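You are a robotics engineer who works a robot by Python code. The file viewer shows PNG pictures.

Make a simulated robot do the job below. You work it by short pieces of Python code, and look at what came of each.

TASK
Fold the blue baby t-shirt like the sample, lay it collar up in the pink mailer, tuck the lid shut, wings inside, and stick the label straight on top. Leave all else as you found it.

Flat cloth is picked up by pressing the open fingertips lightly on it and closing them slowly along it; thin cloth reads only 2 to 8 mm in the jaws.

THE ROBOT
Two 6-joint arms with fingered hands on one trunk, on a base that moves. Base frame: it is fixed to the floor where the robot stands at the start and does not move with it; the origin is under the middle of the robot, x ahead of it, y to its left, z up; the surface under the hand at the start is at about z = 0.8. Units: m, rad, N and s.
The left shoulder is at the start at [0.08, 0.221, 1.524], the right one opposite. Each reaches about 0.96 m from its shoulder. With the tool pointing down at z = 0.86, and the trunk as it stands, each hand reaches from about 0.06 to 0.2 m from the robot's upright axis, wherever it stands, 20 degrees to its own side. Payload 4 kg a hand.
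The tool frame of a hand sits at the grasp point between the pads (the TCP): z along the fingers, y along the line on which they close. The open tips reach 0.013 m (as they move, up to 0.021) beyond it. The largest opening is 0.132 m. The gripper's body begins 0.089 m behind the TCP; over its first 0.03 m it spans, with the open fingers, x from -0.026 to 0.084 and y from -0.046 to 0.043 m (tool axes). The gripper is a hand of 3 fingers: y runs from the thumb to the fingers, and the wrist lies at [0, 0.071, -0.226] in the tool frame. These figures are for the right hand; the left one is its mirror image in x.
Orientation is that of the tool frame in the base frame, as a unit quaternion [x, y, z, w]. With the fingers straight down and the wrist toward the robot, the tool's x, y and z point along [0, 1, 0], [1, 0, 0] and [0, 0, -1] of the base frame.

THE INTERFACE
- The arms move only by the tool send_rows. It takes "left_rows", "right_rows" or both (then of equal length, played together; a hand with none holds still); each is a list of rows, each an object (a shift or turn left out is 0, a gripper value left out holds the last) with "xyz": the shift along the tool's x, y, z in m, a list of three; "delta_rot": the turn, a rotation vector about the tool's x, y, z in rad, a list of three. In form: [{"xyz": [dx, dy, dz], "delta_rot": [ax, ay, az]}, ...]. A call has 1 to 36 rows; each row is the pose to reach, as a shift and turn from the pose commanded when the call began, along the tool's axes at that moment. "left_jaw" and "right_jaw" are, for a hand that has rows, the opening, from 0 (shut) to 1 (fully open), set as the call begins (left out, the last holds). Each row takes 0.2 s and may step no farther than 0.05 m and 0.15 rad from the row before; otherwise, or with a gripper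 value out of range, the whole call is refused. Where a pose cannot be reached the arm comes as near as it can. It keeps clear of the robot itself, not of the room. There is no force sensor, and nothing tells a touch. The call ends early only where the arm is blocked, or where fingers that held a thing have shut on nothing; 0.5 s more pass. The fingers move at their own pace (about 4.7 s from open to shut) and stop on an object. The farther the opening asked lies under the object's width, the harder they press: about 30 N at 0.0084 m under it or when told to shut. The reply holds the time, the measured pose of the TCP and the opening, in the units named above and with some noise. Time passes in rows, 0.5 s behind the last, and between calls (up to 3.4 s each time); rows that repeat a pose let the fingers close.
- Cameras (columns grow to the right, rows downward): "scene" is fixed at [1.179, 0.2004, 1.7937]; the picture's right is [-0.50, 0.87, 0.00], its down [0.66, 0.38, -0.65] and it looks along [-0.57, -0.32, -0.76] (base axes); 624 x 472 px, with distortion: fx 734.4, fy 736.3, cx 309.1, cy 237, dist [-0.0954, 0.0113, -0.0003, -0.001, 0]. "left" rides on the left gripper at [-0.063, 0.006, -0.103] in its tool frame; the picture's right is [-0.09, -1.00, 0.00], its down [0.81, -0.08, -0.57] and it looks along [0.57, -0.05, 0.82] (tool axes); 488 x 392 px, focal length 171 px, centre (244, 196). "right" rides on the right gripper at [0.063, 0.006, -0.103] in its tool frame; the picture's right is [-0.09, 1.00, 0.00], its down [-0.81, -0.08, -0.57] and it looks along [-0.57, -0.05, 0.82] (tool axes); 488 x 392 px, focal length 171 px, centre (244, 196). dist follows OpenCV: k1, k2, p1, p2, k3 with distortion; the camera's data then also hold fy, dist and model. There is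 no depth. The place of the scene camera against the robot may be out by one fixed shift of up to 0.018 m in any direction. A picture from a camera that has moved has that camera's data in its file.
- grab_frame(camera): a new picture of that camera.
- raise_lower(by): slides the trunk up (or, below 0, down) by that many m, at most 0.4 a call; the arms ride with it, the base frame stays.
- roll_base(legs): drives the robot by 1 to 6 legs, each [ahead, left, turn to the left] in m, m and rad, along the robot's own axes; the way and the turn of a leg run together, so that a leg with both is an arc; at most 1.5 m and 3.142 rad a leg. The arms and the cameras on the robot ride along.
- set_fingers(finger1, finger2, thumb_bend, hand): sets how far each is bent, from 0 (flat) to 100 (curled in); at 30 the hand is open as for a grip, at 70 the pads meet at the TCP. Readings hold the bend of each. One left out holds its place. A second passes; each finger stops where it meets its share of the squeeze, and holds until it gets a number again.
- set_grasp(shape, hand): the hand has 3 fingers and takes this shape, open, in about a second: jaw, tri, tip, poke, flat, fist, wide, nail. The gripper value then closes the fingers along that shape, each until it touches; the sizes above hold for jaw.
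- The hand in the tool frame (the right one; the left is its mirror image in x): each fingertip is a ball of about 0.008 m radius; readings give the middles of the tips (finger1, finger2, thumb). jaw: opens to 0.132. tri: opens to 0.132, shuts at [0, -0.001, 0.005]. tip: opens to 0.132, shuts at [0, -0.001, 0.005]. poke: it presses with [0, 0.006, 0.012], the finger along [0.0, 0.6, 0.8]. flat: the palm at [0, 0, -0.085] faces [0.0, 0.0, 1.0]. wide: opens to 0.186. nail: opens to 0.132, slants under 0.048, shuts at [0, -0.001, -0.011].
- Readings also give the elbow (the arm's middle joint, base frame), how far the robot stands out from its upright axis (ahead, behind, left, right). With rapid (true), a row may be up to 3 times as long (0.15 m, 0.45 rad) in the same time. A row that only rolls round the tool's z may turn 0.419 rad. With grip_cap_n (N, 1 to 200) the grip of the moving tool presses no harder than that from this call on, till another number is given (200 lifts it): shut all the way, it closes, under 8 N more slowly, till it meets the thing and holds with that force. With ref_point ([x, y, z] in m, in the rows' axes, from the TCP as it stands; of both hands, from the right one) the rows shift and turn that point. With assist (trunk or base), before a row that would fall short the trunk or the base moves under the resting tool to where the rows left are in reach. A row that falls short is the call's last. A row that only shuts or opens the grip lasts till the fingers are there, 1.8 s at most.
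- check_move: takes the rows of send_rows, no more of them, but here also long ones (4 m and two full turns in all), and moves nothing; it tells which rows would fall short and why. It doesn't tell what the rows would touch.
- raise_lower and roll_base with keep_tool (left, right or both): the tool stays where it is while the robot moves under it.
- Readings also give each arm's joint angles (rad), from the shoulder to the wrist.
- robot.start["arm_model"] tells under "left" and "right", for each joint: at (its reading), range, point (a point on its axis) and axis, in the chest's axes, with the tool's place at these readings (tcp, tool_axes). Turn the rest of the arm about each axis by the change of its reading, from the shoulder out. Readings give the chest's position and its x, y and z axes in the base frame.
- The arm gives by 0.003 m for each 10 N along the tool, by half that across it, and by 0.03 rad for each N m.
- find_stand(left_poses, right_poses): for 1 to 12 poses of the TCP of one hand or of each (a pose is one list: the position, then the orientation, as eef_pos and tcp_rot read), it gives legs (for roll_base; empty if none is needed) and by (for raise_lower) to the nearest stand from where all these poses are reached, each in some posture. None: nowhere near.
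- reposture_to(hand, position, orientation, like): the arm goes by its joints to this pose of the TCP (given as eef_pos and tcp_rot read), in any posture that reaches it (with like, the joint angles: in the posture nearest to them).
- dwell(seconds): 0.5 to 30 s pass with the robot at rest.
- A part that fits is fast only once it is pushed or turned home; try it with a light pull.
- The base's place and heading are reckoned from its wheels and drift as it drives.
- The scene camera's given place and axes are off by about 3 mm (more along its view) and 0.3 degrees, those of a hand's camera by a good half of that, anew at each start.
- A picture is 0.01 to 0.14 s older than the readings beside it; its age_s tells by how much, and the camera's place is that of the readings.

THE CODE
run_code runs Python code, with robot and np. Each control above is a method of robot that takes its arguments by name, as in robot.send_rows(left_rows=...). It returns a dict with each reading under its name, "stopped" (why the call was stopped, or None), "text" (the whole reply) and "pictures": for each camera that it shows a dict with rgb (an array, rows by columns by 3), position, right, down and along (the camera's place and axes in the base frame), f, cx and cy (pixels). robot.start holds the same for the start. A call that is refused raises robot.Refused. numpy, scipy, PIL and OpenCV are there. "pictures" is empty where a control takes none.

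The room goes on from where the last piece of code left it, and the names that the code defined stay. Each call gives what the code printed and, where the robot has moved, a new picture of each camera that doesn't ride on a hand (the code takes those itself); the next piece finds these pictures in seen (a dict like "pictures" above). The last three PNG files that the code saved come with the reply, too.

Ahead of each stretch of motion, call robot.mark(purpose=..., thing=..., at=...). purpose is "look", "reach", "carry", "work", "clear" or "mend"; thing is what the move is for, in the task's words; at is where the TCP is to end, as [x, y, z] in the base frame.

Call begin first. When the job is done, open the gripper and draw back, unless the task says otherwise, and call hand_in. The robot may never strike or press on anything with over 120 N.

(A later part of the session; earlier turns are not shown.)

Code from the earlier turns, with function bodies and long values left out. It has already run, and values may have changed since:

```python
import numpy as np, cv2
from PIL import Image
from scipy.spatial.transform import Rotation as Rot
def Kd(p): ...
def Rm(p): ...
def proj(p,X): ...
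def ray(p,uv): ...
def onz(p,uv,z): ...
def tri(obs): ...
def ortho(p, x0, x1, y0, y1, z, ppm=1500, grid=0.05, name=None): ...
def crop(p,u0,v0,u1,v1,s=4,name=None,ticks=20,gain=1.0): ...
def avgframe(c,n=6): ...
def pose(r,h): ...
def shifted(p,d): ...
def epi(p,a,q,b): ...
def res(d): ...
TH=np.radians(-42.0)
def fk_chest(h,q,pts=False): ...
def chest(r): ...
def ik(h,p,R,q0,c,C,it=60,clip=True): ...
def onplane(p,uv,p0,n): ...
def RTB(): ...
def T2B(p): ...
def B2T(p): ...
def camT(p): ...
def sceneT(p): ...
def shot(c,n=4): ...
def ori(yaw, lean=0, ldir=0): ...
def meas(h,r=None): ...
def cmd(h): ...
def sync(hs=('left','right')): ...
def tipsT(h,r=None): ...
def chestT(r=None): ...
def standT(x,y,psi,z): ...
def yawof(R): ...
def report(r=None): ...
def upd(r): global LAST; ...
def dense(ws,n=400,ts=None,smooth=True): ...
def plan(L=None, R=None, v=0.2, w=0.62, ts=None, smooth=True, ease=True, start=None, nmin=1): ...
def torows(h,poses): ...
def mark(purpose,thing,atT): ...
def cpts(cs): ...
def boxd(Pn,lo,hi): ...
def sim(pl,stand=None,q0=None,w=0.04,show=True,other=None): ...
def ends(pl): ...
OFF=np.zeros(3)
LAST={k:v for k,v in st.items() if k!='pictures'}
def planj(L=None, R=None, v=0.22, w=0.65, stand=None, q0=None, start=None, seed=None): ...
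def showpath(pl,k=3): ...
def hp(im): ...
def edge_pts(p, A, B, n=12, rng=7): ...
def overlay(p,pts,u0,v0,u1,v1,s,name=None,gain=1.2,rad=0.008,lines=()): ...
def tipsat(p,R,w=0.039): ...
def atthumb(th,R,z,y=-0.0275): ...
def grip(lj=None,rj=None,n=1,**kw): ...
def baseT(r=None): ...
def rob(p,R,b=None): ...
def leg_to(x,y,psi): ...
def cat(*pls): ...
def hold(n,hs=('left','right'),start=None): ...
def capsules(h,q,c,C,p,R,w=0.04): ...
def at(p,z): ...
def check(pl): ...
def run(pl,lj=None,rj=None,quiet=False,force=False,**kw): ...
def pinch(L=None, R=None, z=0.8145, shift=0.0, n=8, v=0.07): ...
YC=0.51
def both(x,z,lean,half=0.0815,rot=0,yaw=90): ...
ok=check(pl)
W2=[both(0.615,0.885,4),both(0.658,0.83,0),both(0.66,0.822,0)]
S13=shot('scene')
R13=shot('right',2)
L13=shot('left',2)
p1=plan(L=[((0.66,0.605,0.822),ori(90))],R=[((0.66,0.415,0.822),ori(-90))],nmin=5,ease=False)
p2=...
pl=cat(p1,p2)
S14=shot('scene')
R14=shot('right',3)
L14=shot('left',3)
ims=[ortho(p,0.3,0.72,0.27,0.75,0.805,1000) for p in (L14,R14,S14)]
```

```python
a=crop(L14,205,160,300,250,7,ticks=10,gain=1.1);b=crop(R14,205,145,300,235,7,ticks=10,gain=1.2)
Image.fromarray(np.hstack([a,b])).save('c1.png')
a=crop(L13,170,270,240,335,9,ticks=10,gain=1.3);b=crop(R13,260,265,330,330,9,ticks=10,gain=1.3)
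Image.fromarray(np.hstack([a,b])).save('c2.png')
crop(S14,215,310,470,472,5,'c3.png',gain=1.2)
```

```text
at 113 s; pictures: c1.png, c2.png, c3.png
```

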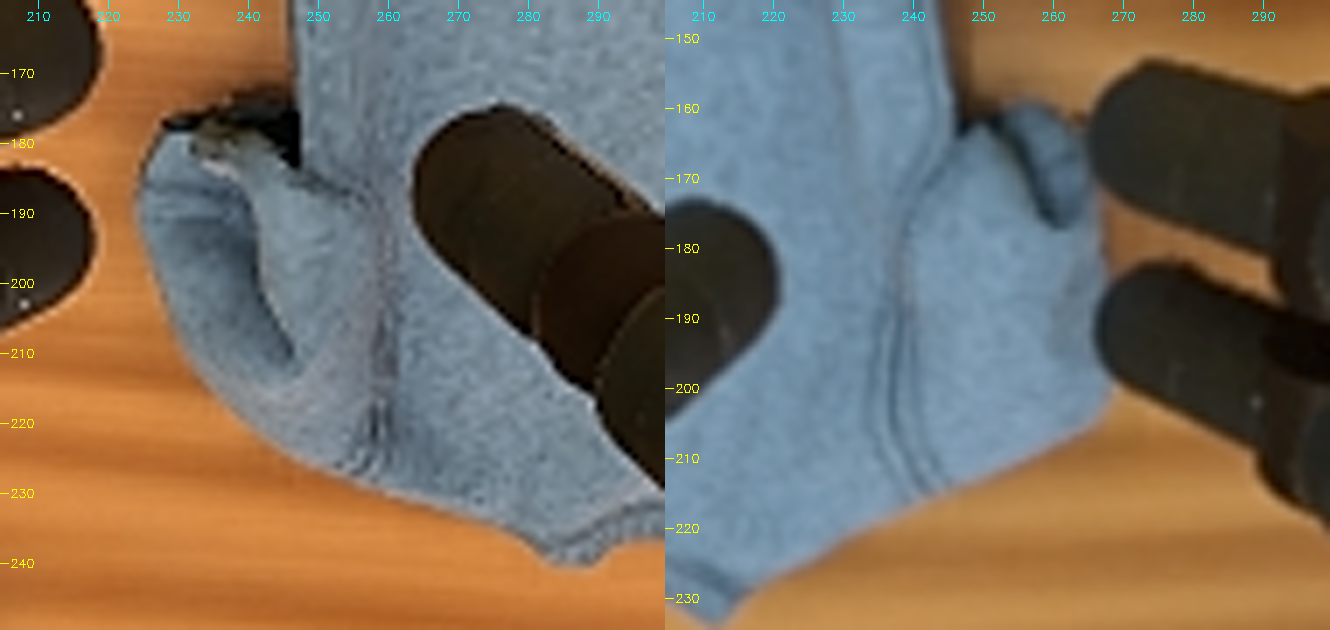

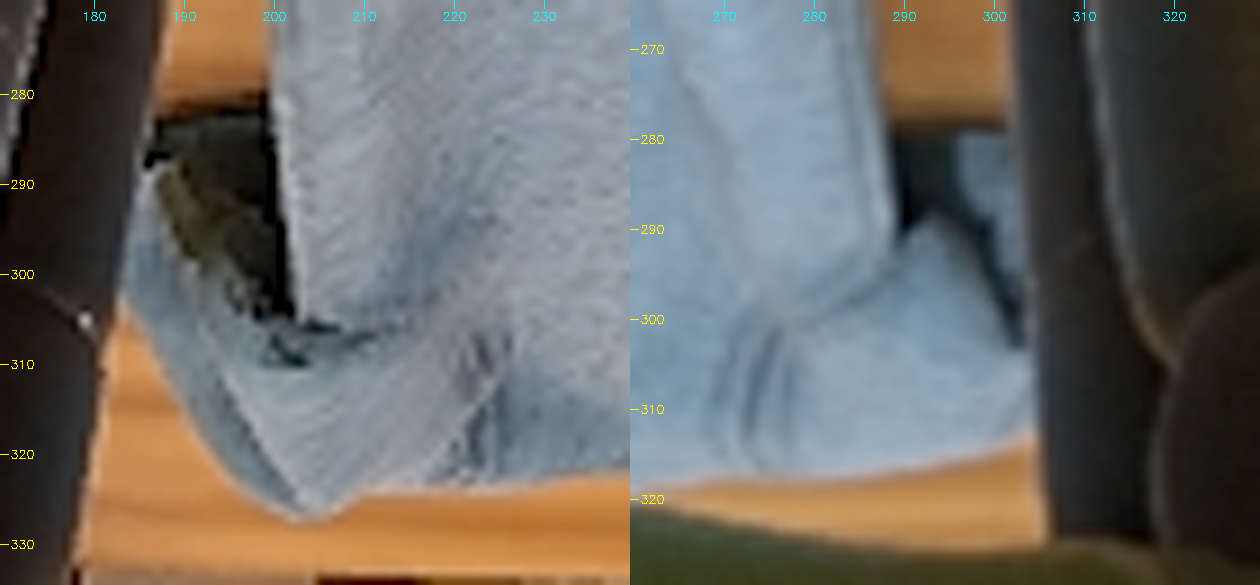

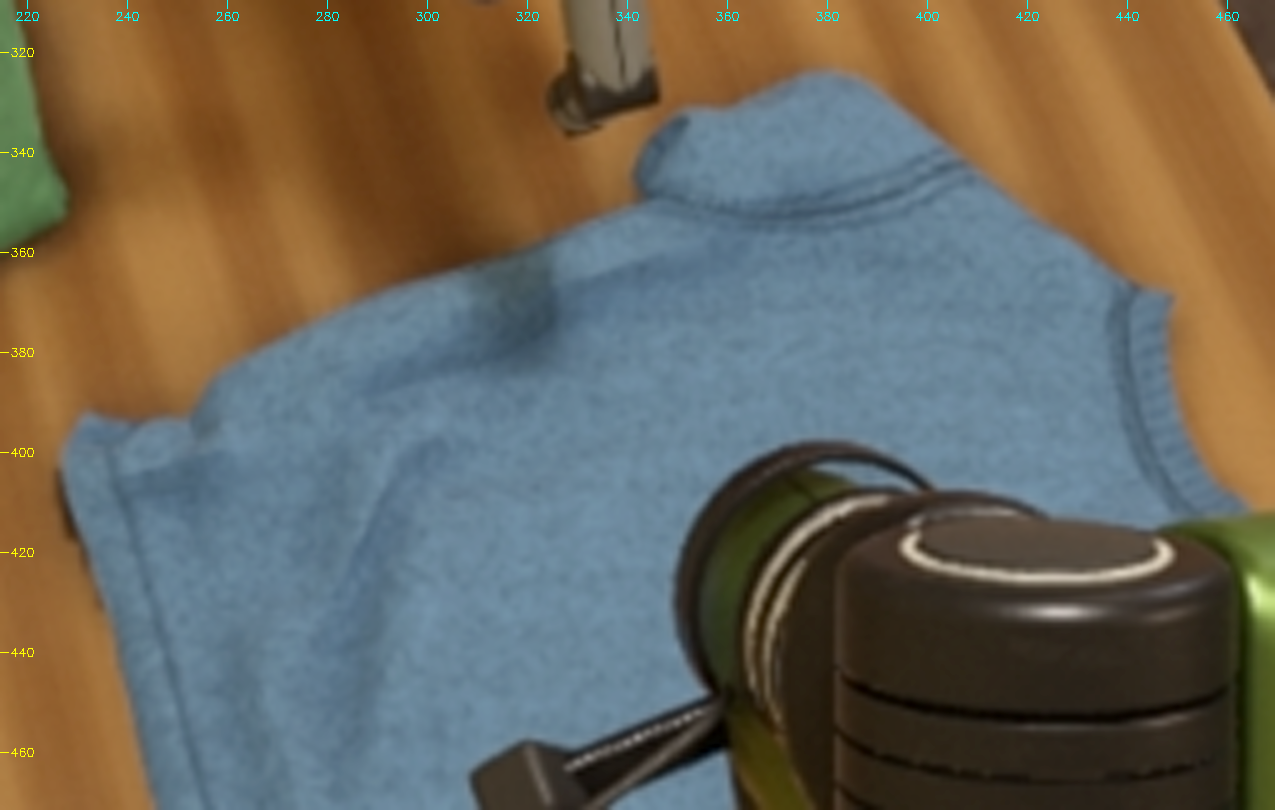

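```python
print('collar R tip  S',onz(S14,[(449,368.5)],0.806),' R',onz(R14,[(212,233.5)],0.806))
print('seam R top    S',onz(S14,[(406,341)],0.806),' R',onz(R14,[(242.5,215.5)],0.806),'L',onz(L14,[(369,229)],0.806))
print('collar L tip  L',onz(L14,[(288,240.5)],0.806),'seam L top',onz(L14,[(256,228)],0.806))
print('slv R nose top',tri([(S14,(380,323.5)),(R14,(268.5,201))]),tri([(R14,(268.5,201)),(L14,(415,209))]))
print('slv R armpit bump',tri([(R14,(250.5,162.5)),(L14,(411,189)),(S14,(343,341))]))
print('hem R corner',onz(S14,[(232.5,392),(227,401),(252,394)],0.806).round(4))
print('box corner S',onz(S14,[(272,277),(386,249)],0.803).round(4),'R',onz(R14,[(395,94)],0.803).round(4),'L',onz(L14,[(439,248)],0.803).round(4))
a=ortho(L14,0.33,0.71,0.32,0.69,0.806,1900,grid=0.02);b=ortho(S14,0.33,0.71,0.32,0.69,0.806,1900,grid=0.02)
Image.fromarray(np.hstack([a,b])).save('o.png')
```

```text
collar R tip  S [[0.34877983 0.45504627 0.806     ]]  R [[0.35215279 0.46355208 0.806     ]]
seam R top    S [[0.39256195 0.38849637 0.806     ]]  R [[0.3919752  0.40087829 0.806     ]] L [[0.4027295  0.39193517 0.806     ]]
collar L tip  L [[0.35734871 0.53451516 0.806     ]] seam L top [[0.38590916 0.60188892 0.806     ]]
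slv R nose top (array([0.42536381, 0.35445027, 0.81748979]), array([0.0028, 0.0028])) (array([0.45556613, 0.35893514, 0.82997328]), array([0.0141, 0.0141]))
slv R armpit bump (array([0.4938315 , 0.37454749, 0.81585997]), array([0.0048, 0.0063, 0.01  ]))
hem R corner [[0.6741 0.3917 0.806 ]
 [0.6855 0.4038 0.806 ]
 [0.6472 0.4038 0.806 ]]
box corner S [[0.5574 0.2002 0.803 ]
 [0.3518 0.2023 0.803 ]] R [[0.5574 0.2073 0.803 ]] L [[0.3599 0.2151 0.803 ]]
at 113 s; pictures: o.png
```

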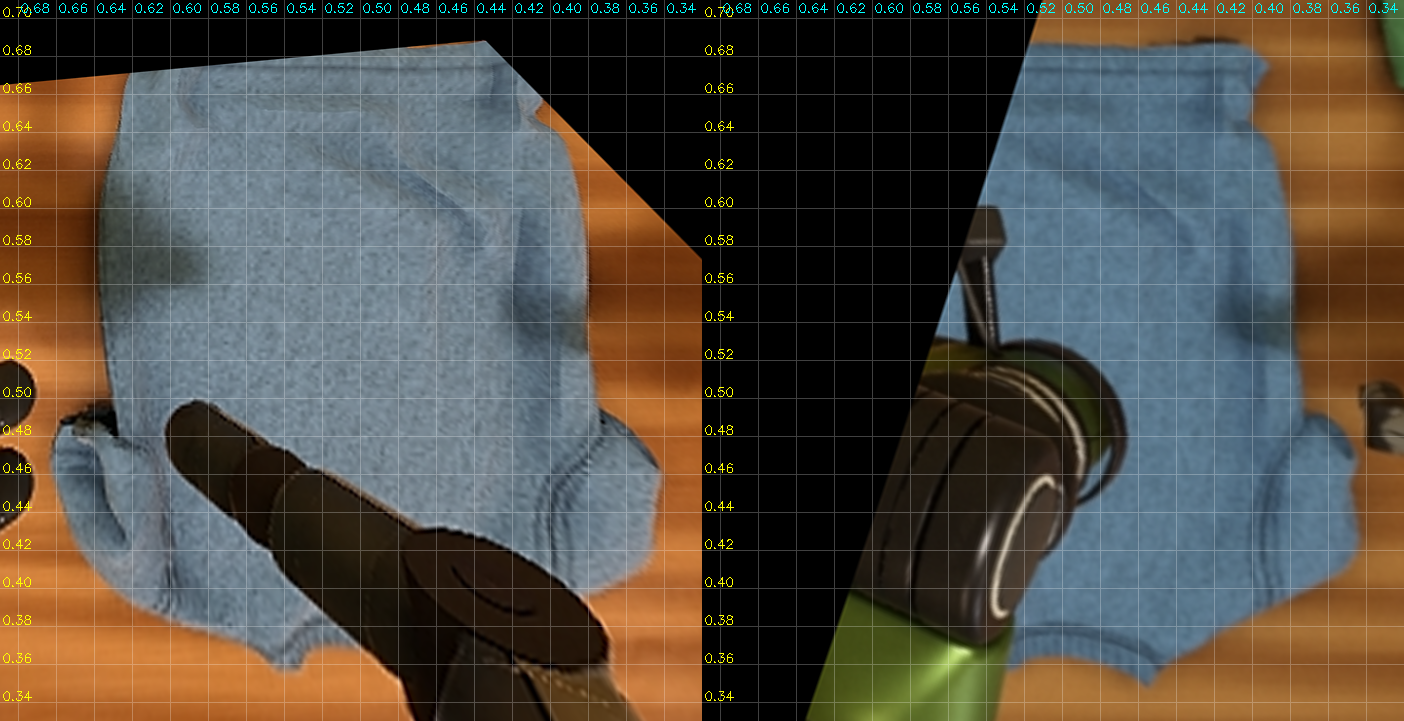

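```python
d=Rot.from_euler('z',TH).apply([0.002,0.008,0]);OFF[:]=[d[0],d[1],0]
OR=ori(-88)
gS=np.array([0.437,0.346,0])
pl=plan(R=[((0.46,0.352,0.89),OR),(at(gS,0.85),OR)],v=0.14);sim(pl)
mark('reach','right sleeve of the blue baby t-shirt',at(gS,0.8155))
r=run(pl)
R15=shot('right',3)
overlay(R15,tipsat(at(gS,0.822),OR,0.032),120,70,360,270,4,'c1.png')
for lean in (30,40):
    W=[((0.437,0.37,0.85),ori(-88,8,-90)),((0.437,0.42,0.862),ori(-88,lean*0.6,-90)),((0.437,0.468,0.83),ori(-88,lean,-90))]
    p=plan(R=W,start={'right':(at(gS,0.8155),OR)},v=0.08);sim(p)
```

```text
rows 6 {}
  right ikerr 0.0000 min [-0.08 -0.24  1.92  0.7  -1.79  1.64] max [-0.01 -0.    1.98  0.72 -1.67  1.86] end [-0.01 -0.24  1.93  0.7  -1.67  1.64] maxstep 0.06
t 115.1 stopped None
left T [0.5485 0.6314 0.9297] yaw 90.1 z [-0. -0. -1.] err mm [ 0.5 -0.6 -0.3] rot 0.002 w 0.0312 bend [60.0, 60.0, 61.0] q [-0.03  0.08  0.    1.85  0.73 -1.82  1.82]
right T [0.4367 0.3457 0.8501] yaw -88.1 z [-0.  0. -1.] err mm [-0.3 -0.3  0.1] rot 0.004 w 0.032 bend [60.0, 60.0, 60.0] q [-0.01 -0.25  0.    1.94  0.7  -1.68  1.64]
rows 11 {'right-table': (0.012, (10, 'th')), 'arms': (0.044, (10, 'th', 'cam'))}
  right ikerr 0.0000 min [-0.7  -0.23  1.64  0.15 -1.61  1.61] max [-0.04  0.01  1.94  0.68 -1.56  2.25] end [-0.7   0.01  1.64  0.15 -1.56  2.25] maxstep 0.09
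rows 11 {'right-table': (0.001, (10, 'th')), 'arms': (0.04, (9, 'th', 'cam'))}
  right ikerr 0.0000 min [-0.77 -0.23  1.52  0.02 -1.65  1.61] max [-0.04  0.08  1.94  0.68 -1.6   2.32] end [-0.77  0.08  1.52  0.02 -1.62  2.32] maxstep 0.10
at 115 s; pictures: scene, c1.png
```

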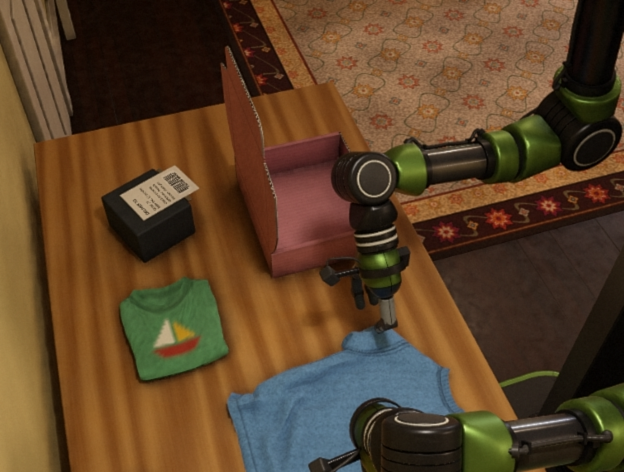

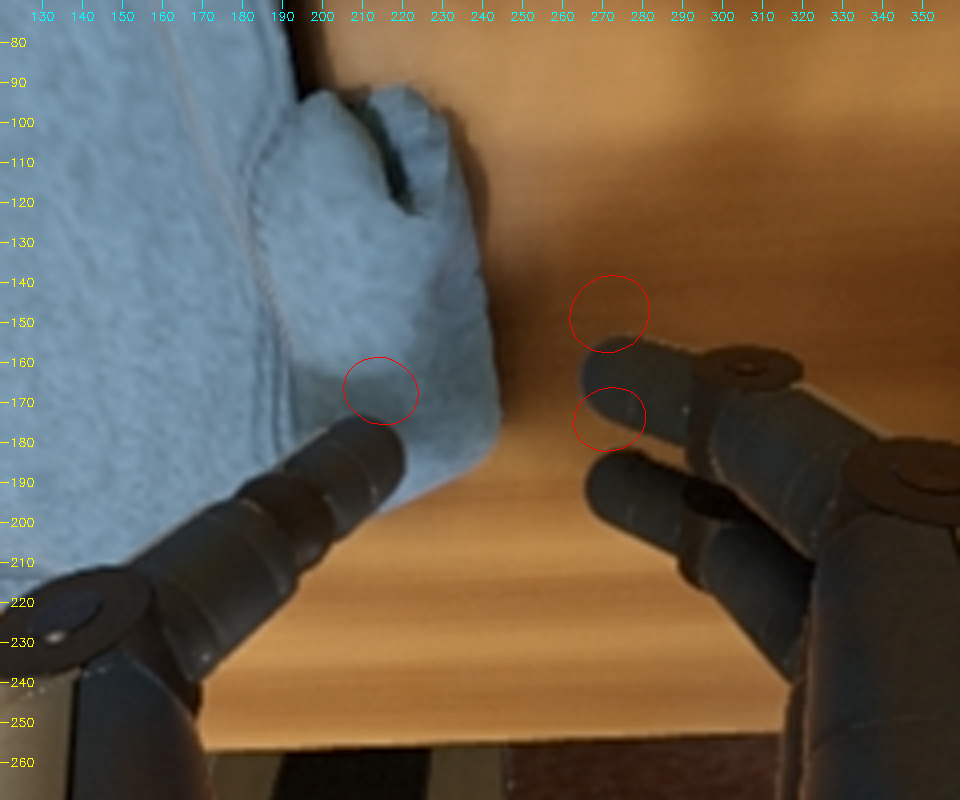

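```python
mark('reach','right sleeve of the blue baby t-shirt',(0.441,0.346,0.8155))
r=pinch(R=(np.array([0.441,0.346,0]),OR),z=0.8155,shift=0.010)
print(r['right_fingertips'])
R15=shot('right',2)
crop(R15,150,70,330,250,5,'c1.png',gain=1.4)
```

```text
press mm {'right': np.float64(1.3)}
t 118.5 stopped None
left T [0.5483 0.6316 0.9299] yaw 90.1 z [-0. -0. -1.] err mm [ 0.3 -0.4 -0.1] rot 0.002 w 0.0312 bend [60.0, 60.0, 61.0] q [-0.03  0.08  0.    1.85  0.73 -1.82  1.82]
right T [0.4405 0.3565 0.8169] yaw -88.1 z [-0.  0. -1.] err mm [-0.2  0.5  1.4] rot 0.005 w 0.0 bend [72.0, 72.0, 71.0] q [-0.05 -0.23  0.    1.83  0.7  -1.58  1.61]
[[0.0117, 0.0014, 0.0048], [-0.0114, 0.0026, 0.0064], [0.0006, -0.008, 0.0031]]
at 119 s; pictures: scene, c1.png
```

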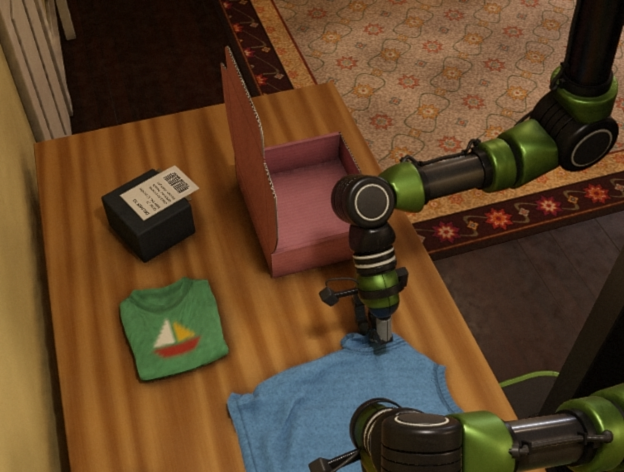

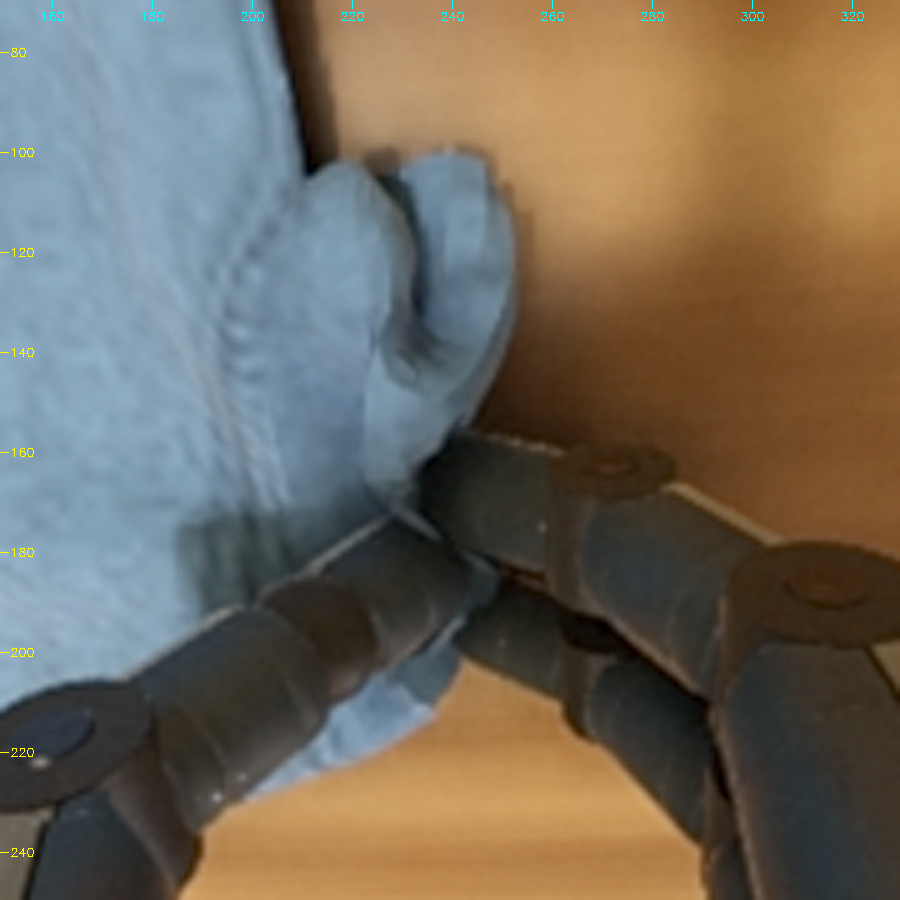

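```python
W=[((0.441,0.370,0.848),ori(-88,7,-90)),((0.440,0.415,0.868),ori(-88,18,-90)),((0.439,0.455,0.852),ori(-88,27,-90)),((0.439,0.468,0.834),ori(-88,30,-90))]
pl=plan(R=W,v=0.07);sim(pl,w=0)
mark('work','fold the right side of the blue baby t-shirt',W[-1][0])
r=run(pl)
S16=shot('scene');R16=shot('right',3);L16=shot('left',3)
crop(R16,0,0,488,330,2,'c2.png',ticks=40,gain=1.2)
crop(L16,220,0,488,280,4,'c3.png',ticks=20,gain=1.1)
crop(S16,215,310,470,472,4,'c1.png',gain=1.2)
```

```text
rows 12 {'right-table': (0.026, (11, 'th'))}
  right ikerr 0.0000 min [-0.7  -0.22  1.65  0.15 -1.63  1.63] max [-0.07  0.01  1.94  0.68 -1.57  2.25] end [-0.7   0.01  1.65  0.15 -1.57  2.25] maxstep 0.08
t 121.3 stopped None
left T [0.5484 0.6319 0.9297] yaw 90.1 z [-0. -0. -1.] err mm [ 0.4 -0.1 -0.3] rot 0.002 w 0.0312 bend [60.0, 60.0, 61.0] q [-0.03  0.08  0.    1.85  0.73 -1.82  1.82]
right T [0.4388 0.4682 0.8341] yaw -87.8 z [-0.   -0.5  -0.87] err mm [-0.2  0.2  0.1] rot 0.002 w 0.0 bend [72.0, 72.0, 71.0] q [-0.7   0.    0.    1.66  0.15 -1.57  2.26]
at 121 s; pictures: scene, c2.png, c3.png, c1.png
```

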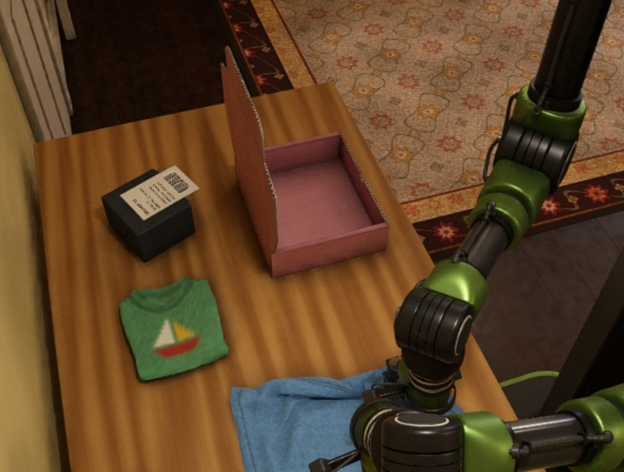

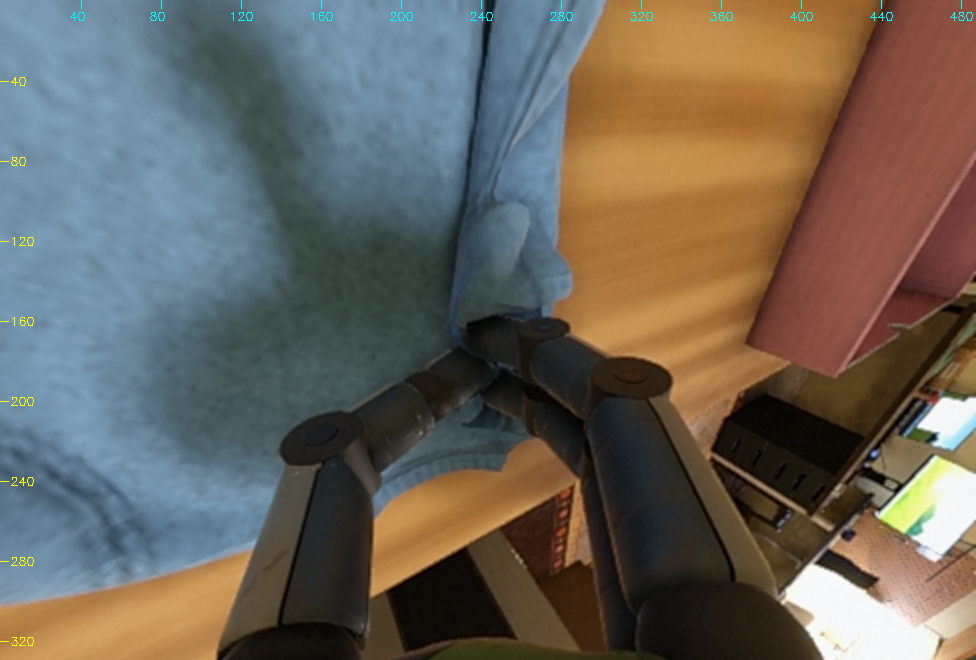

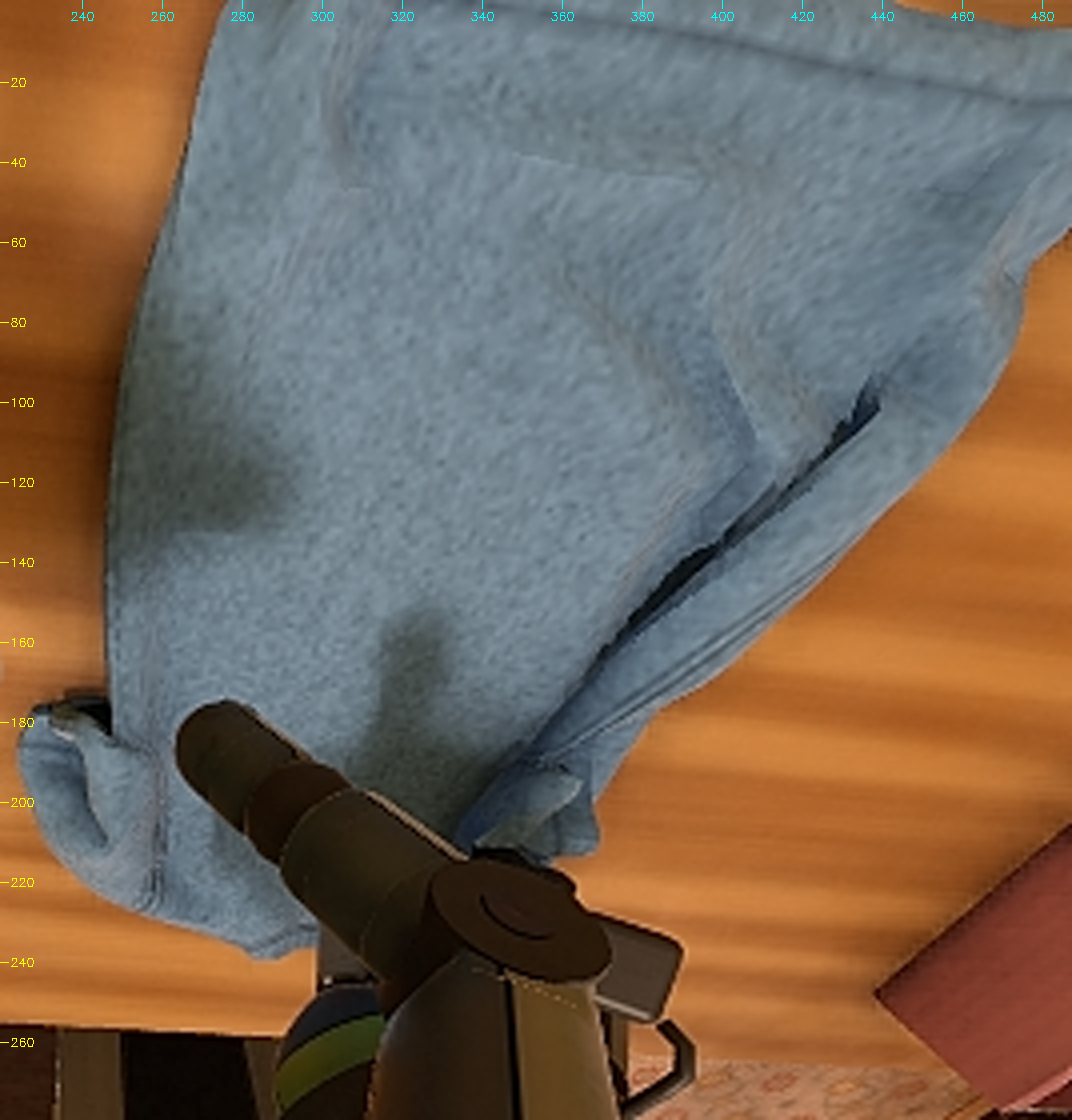

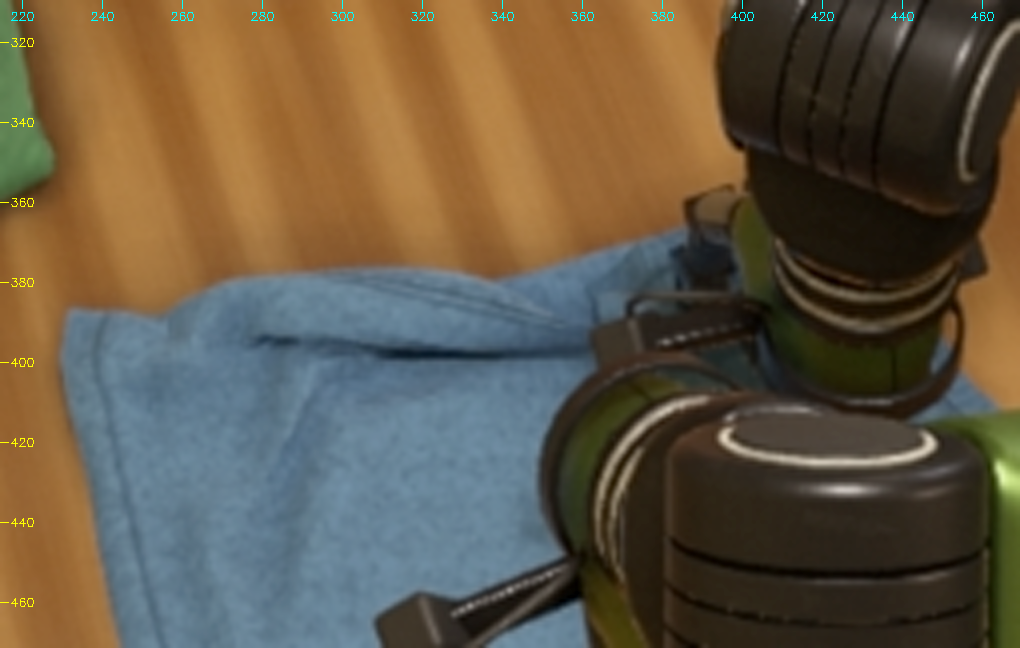

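```python
ims=[ortho(p,0.33,0.71,0.35,0.60,0.812,1900,grid=0.02) for p in (L16,R16,S16)]
Image.fromarray(np.hstack(ims)).save('o.png')
crop(R16,200,60,320,250,6,'c2.png',ticks=10,gain=1.3)
```

```text
at 121 s; pictures: o.png, c2.png
```

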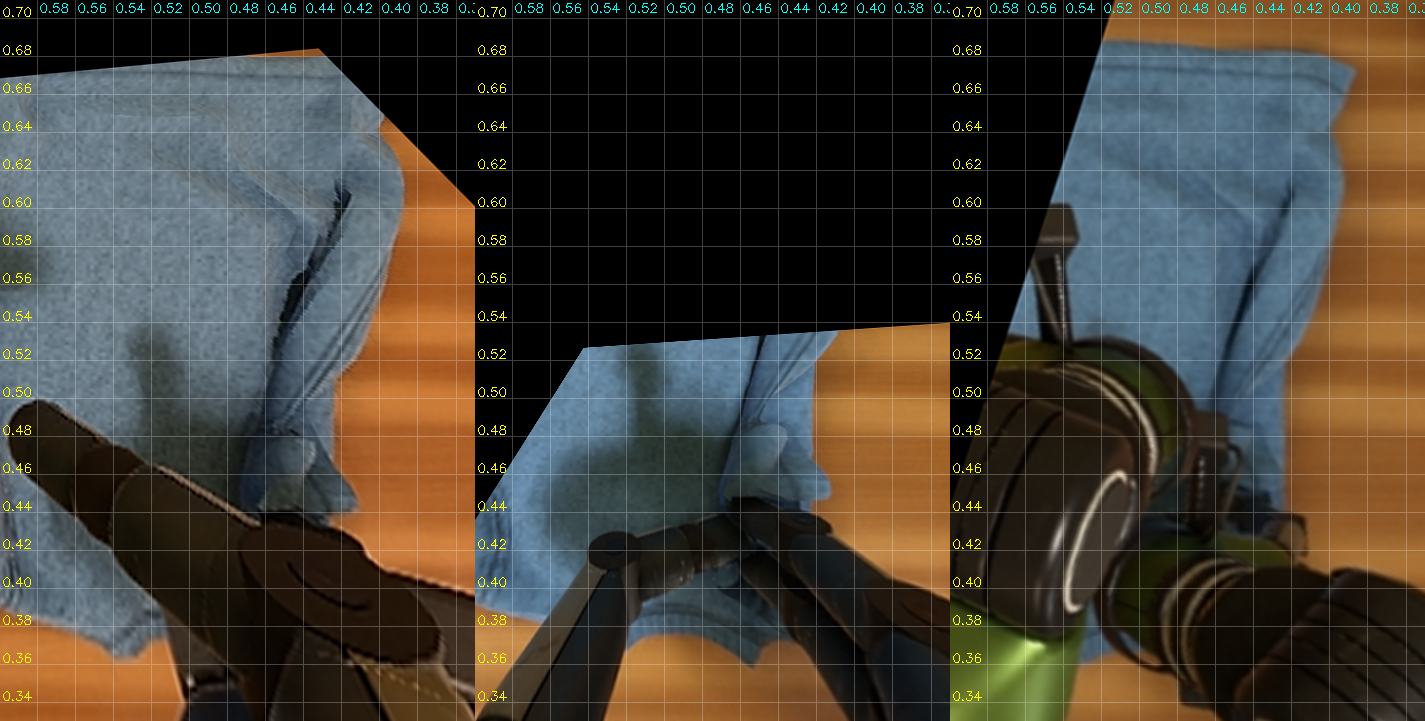

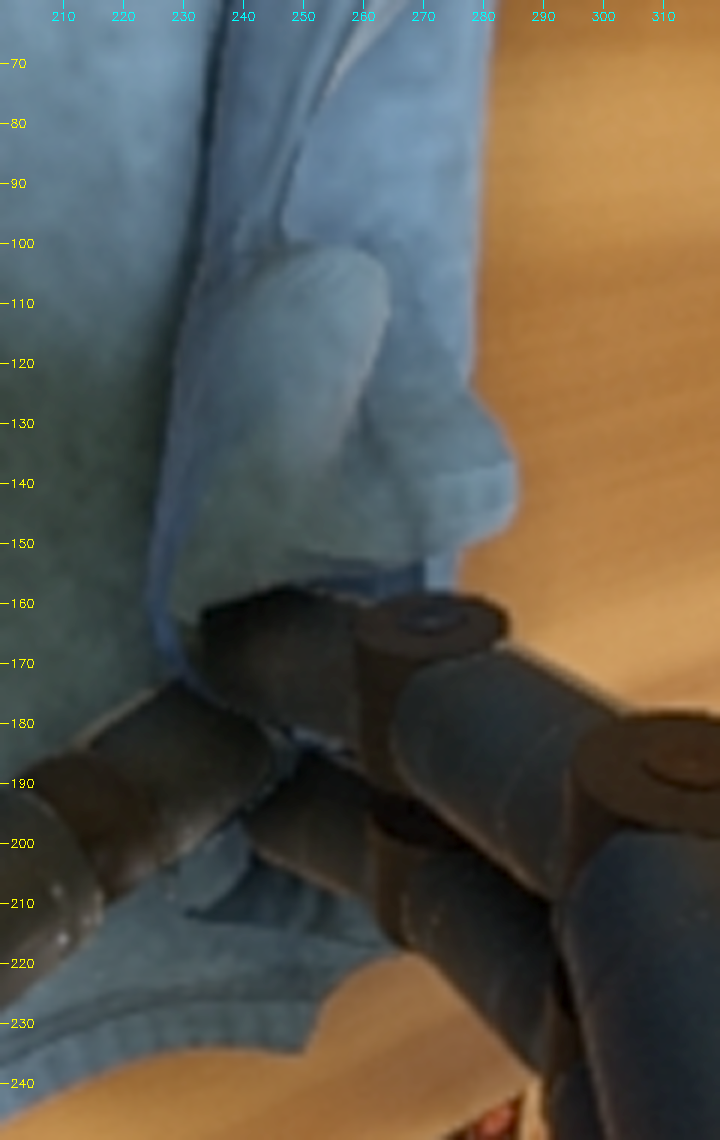

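```python
p1=plan(R=[((0.439,0.474,0.836),ori(-88,30,-90))],nmin=5,ease=False)
p2=plan(R=[((0.445,0.49,0.875),ori(-88,24,-90)),((0.54,0.44,0.90),ori(-88,8,-90)),((0.60,0.415,0.885),ori(-88))],start=ends(p1),v=0.14)
pl=cat(p1,p2);sim(pl)
mark('clear','right sleeve of the blue baby t-shirt',(0.60,0.415,0.885))
r=run(pl,rj=0.2)
S17=shot('scene');R17=shot('right',3);L17=shot('left',3)
ims=[ortho(p,0.33,0.71,0.35,0.60,0.812,1900,grid=0.02) for p in (L17,R17,S17)]
Image.fromarray(np.hstack(ims)).save('o.png')
crop(R17,100,0,360,300,3,'c2.png',ticks=20,gain=1.2)
```

```text
rows 14 {'right-table': (0.017, (0, 'th')), 'arms': (0.023, (6, 'th', 'cam'))}
  right ikerr 0.0000 min [-0.71  0.01  1.53  0.15 -1.66  1.78] max [-0.15  0.22  1.81  0.69 -1.57  2.27] end [-0.15  0.22  1.53  0.69 -1.63  1.78] maxstep 0.10
t 124.7 stopped None
left T [0.5485 0.6315 0.9298] yaw 90.1 z [-0. -0. -1.] err mm [ 0.5 -0.5 -0.2] rot 0.002 w 0.0312 bend [60.0, 60.0, 61.0] q [-0.03  0.07  0.    1.85  0.73 -1.83  1.82]
right T [0.5998 0.4145 0.8846] yaw -88.0 z [-0.01 -0.   -1.  ] err mm [-0.2 -0.5 -0.4] rot 0.008 w 0.0278 bend [62.0, 62.0, 61.0] q [-0.16  0.21  0.    1.55  0.69 -1.64  1.79]
at 125 s; pictures: scene, o.png, c2.png
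```

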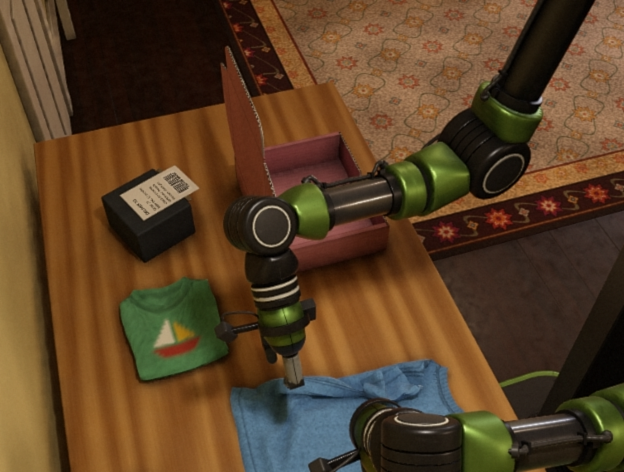

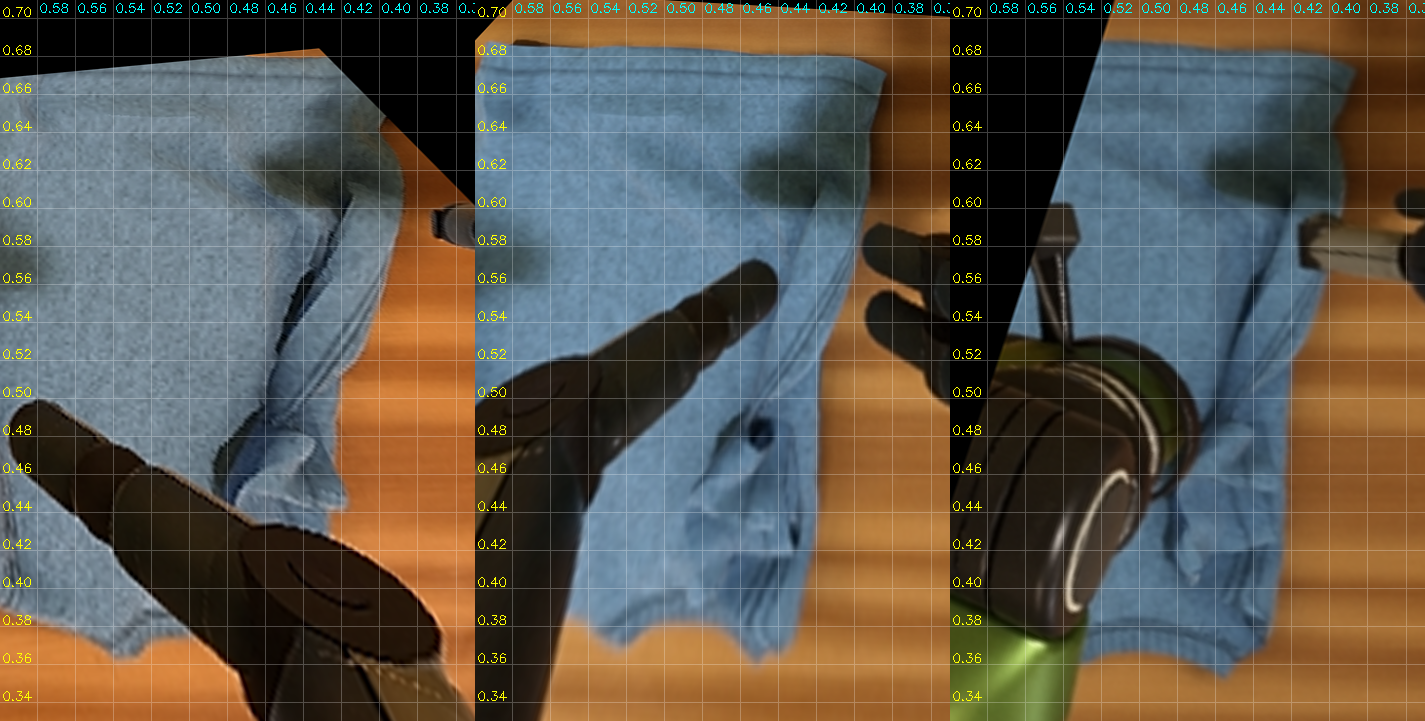

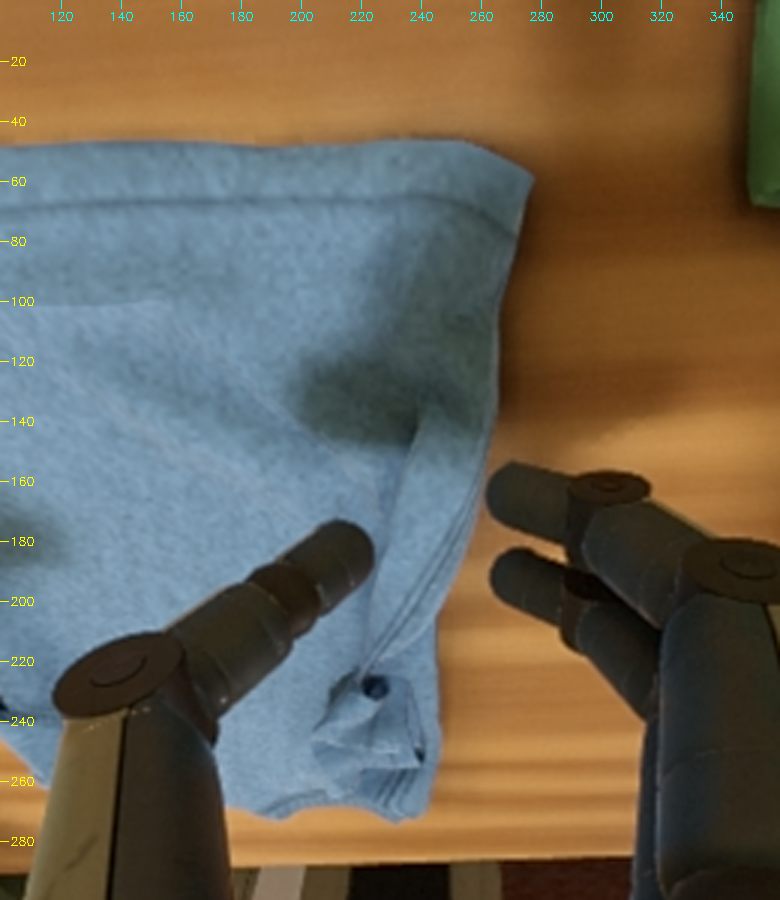

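```python
OR=ori(-105);g=np.array([0.6615,0.411,0])
pl=plan(R=[((0.65,0.412,0.855),ori(-101)),(at(g,0.835),OR)],v=0.1);sim(pl)
mark('reach','right hem corner of the blue baby t-shirt',at(g,0.8135))
r=run(pl,rj=0.14)
R18=shot('right',2)
overlay(R18,tipsat(at(g,0.81),OR,0.0185),170,100,320,230,6,'c1.png',gain=1.4)
```

```text
rows 6 {'right-wings': (0.045, (5, 'fore2'))}
  right ikerr 0.0000 min [-0.15  0.23  1.22  0.66 -1.6   1.8 ] max [-0.14  0.34  1.5   0.69 -1.3   1.88] end [-0.14  0.34  1.22  0.66 -1.3   1.88] maxstep 0.07
t 126.7 stopped None
left T [0.5483 0.6316 0.9297] yaw 90.1 z [-0. -0. -1.] err mm [ 0.3 -0.4 -0.3] rot 0.002 w 0.0312 bend [60.0, 60.0, 61.0] q [-0.03  0.07  0.    1.85  0.73 -1.83  1.82]
right T [0.6612 0.4101 0.8338] yaw -105.2 z [-0. -0. -1.] err mm [-0.3 -0.9 -1.2] rot 0.006 w 0.0186 bend [64.0, 64.0, 64.0] q [-0.14  0.32  0.    1.24  0.65 -1.3   1.89]
at 127 s; pictures: scene, c1.png
```

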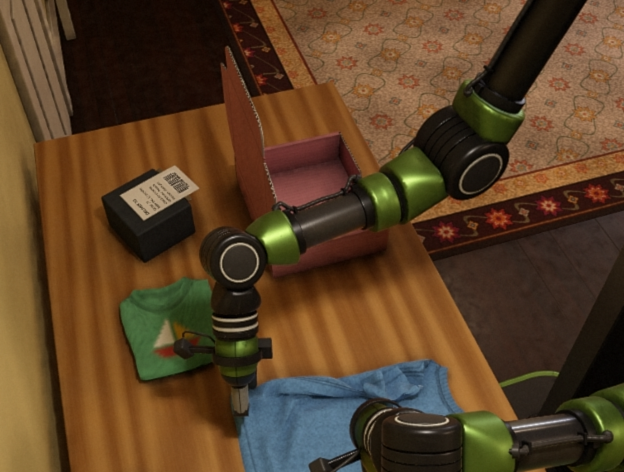

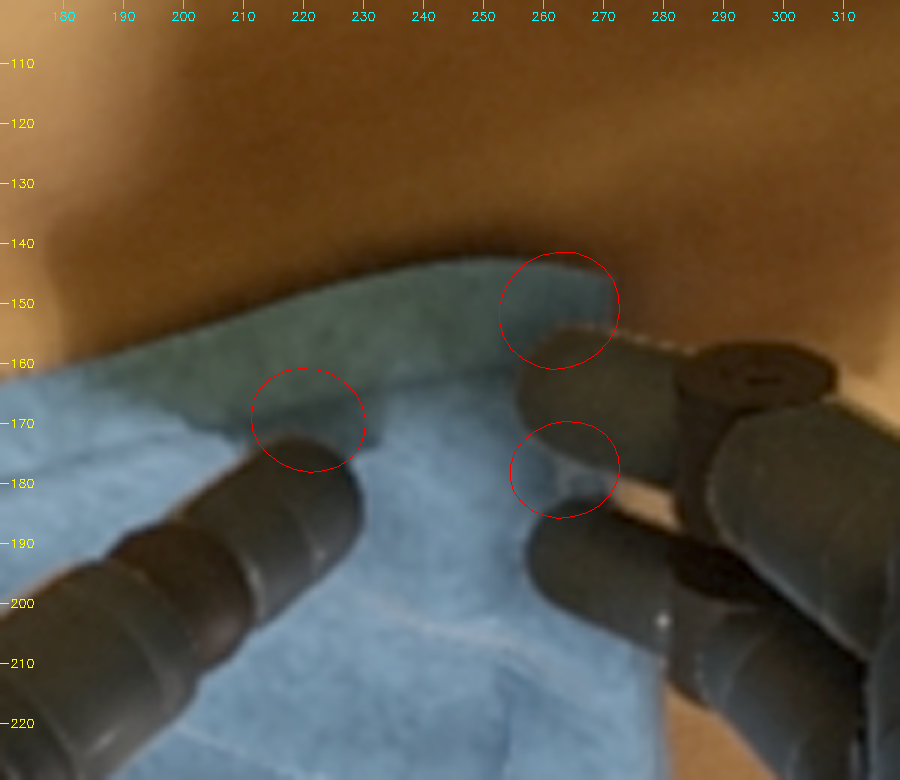

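```python
g=np.array([0.659,0.411,0])
r=pinch(R=(g,OR),z=0.814,shift=0.0,n=1)
print(r['right_fingertips'])
R18=shot('right',2)
crop(R18,170,100,320,230,6,'c1.png',gain=1.4)
```

```text
press mm {'right': np.float64(2.3)}
t 129.2 stopped None
left T [0.5483 0.6317 0.9298] yaw 90.1 z [-0. -0. -1.] err mm [ 0.3 -0.3 -0.2] rot 0.002 w 0.0312 bend [60.0, 60.0, 61.0] q [-0.03  0.08  0.    1.85  0.73 -1.83  1.82]
right T [0.6598 0.4111 0.816 ] yaw -105.1 z [ 0. -0. -1.] err mm [0.8 0.1 2. ] rot 0.005 w 0.0 bend [72.0, 72.0, 71.0] q [-0.14  0.33  0.    1.18  0.66 -1.26  1.86]
[[0.0123, 0.0023, 0.0036], [-0.0118, 0.0038, 0.0052], [-0.0002, -0.0076, 0.0034]]
at 129 s; pictures: scene, c1.png
```

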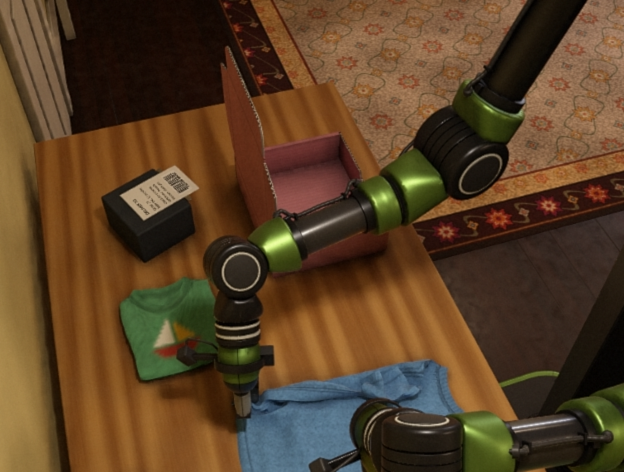

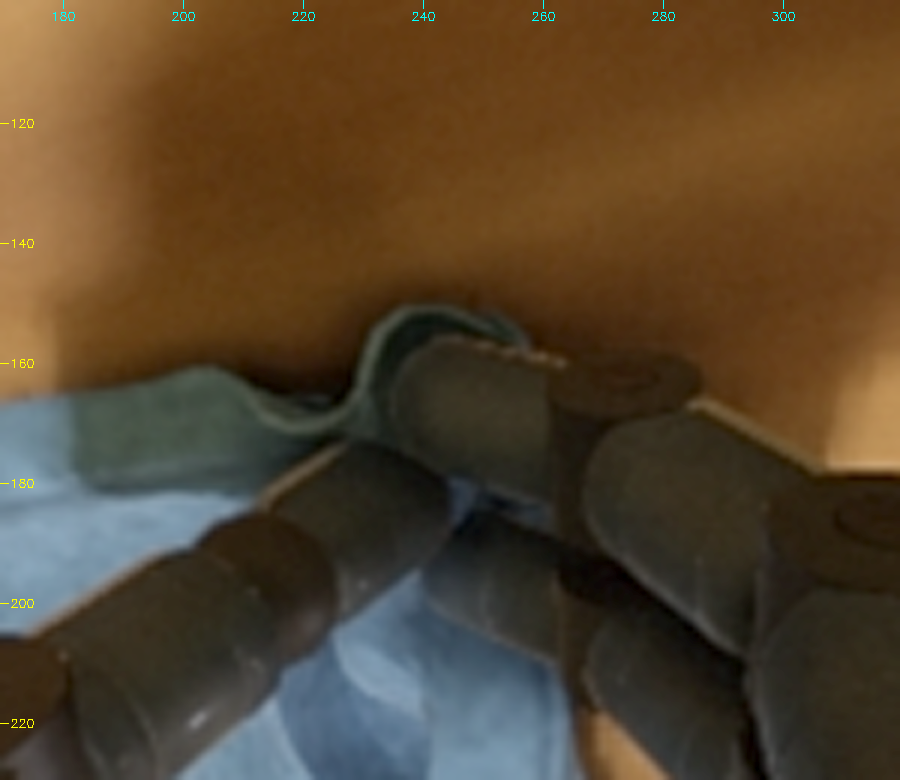

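```python
W=[((0.662,0.414,0.84),ori(-102,8,-90)),((0.665,0.436,0.85),ori(-96,20,-90)),((0.667,0.457,0.832),ori(-92,30,-90))]
pl=plan(R=W,v=0.06);sim(pl,w=0)
mark('work','fold the right side of the blue baby t-shirt',W[-1][0])
r=run(pl)
S19=shot('scene');R19=shot('right',3);L19=shot('left',3)
ims=[ortho(p,0.33,0.71,0.35,0.60,0.812,1900,grid=0.02) for p in (L19,R19,S19)]
Image.fromarray(np.hstack(ims)).save('o.png')
crop(R19,150,100,350,340,4,'c2.png',ticks=20,gain=1.3)
```

```text
rows 8 {'right-wings': (0.049, (0, 'fore2')), 'right-table': (0.024, (7, 'th'))}
  right ikerr 0.0000 min [-0.43  0.34  0.83  0.16 -1.39  1.86] max [-0.15  0.58  1.21  0.64 -1.27  2.  ] end [-0.43  0.58  0.83  0.16 -1.32  2.  ] maxstep 0.11
t 131.7 stopped None
left T [0.5484 0.632  0.9297] yaw 90.1 z [-0. -0. -1.] err mm [ 0.4  0.  -0.3] rot 0.002 w 0.0312 bend [60.0, 60.0, 61.0] q [-0.03  0.07  0.    1.85  0.73 -1.83  1.82]
right T [0.6668 0.4564 0.8312] yaw -92.5 z [-0.01 -0.5  -0.87] err mm [-0.2 -0.6 -0.8] rot 0.007 w 0.0 bend [72.0, 72.0, 72.0] q [-0.43  0.56  0.    0.87  0.15 -1.34  2.01]
at 132 s; pictures: scene, o.png, c2.png
```

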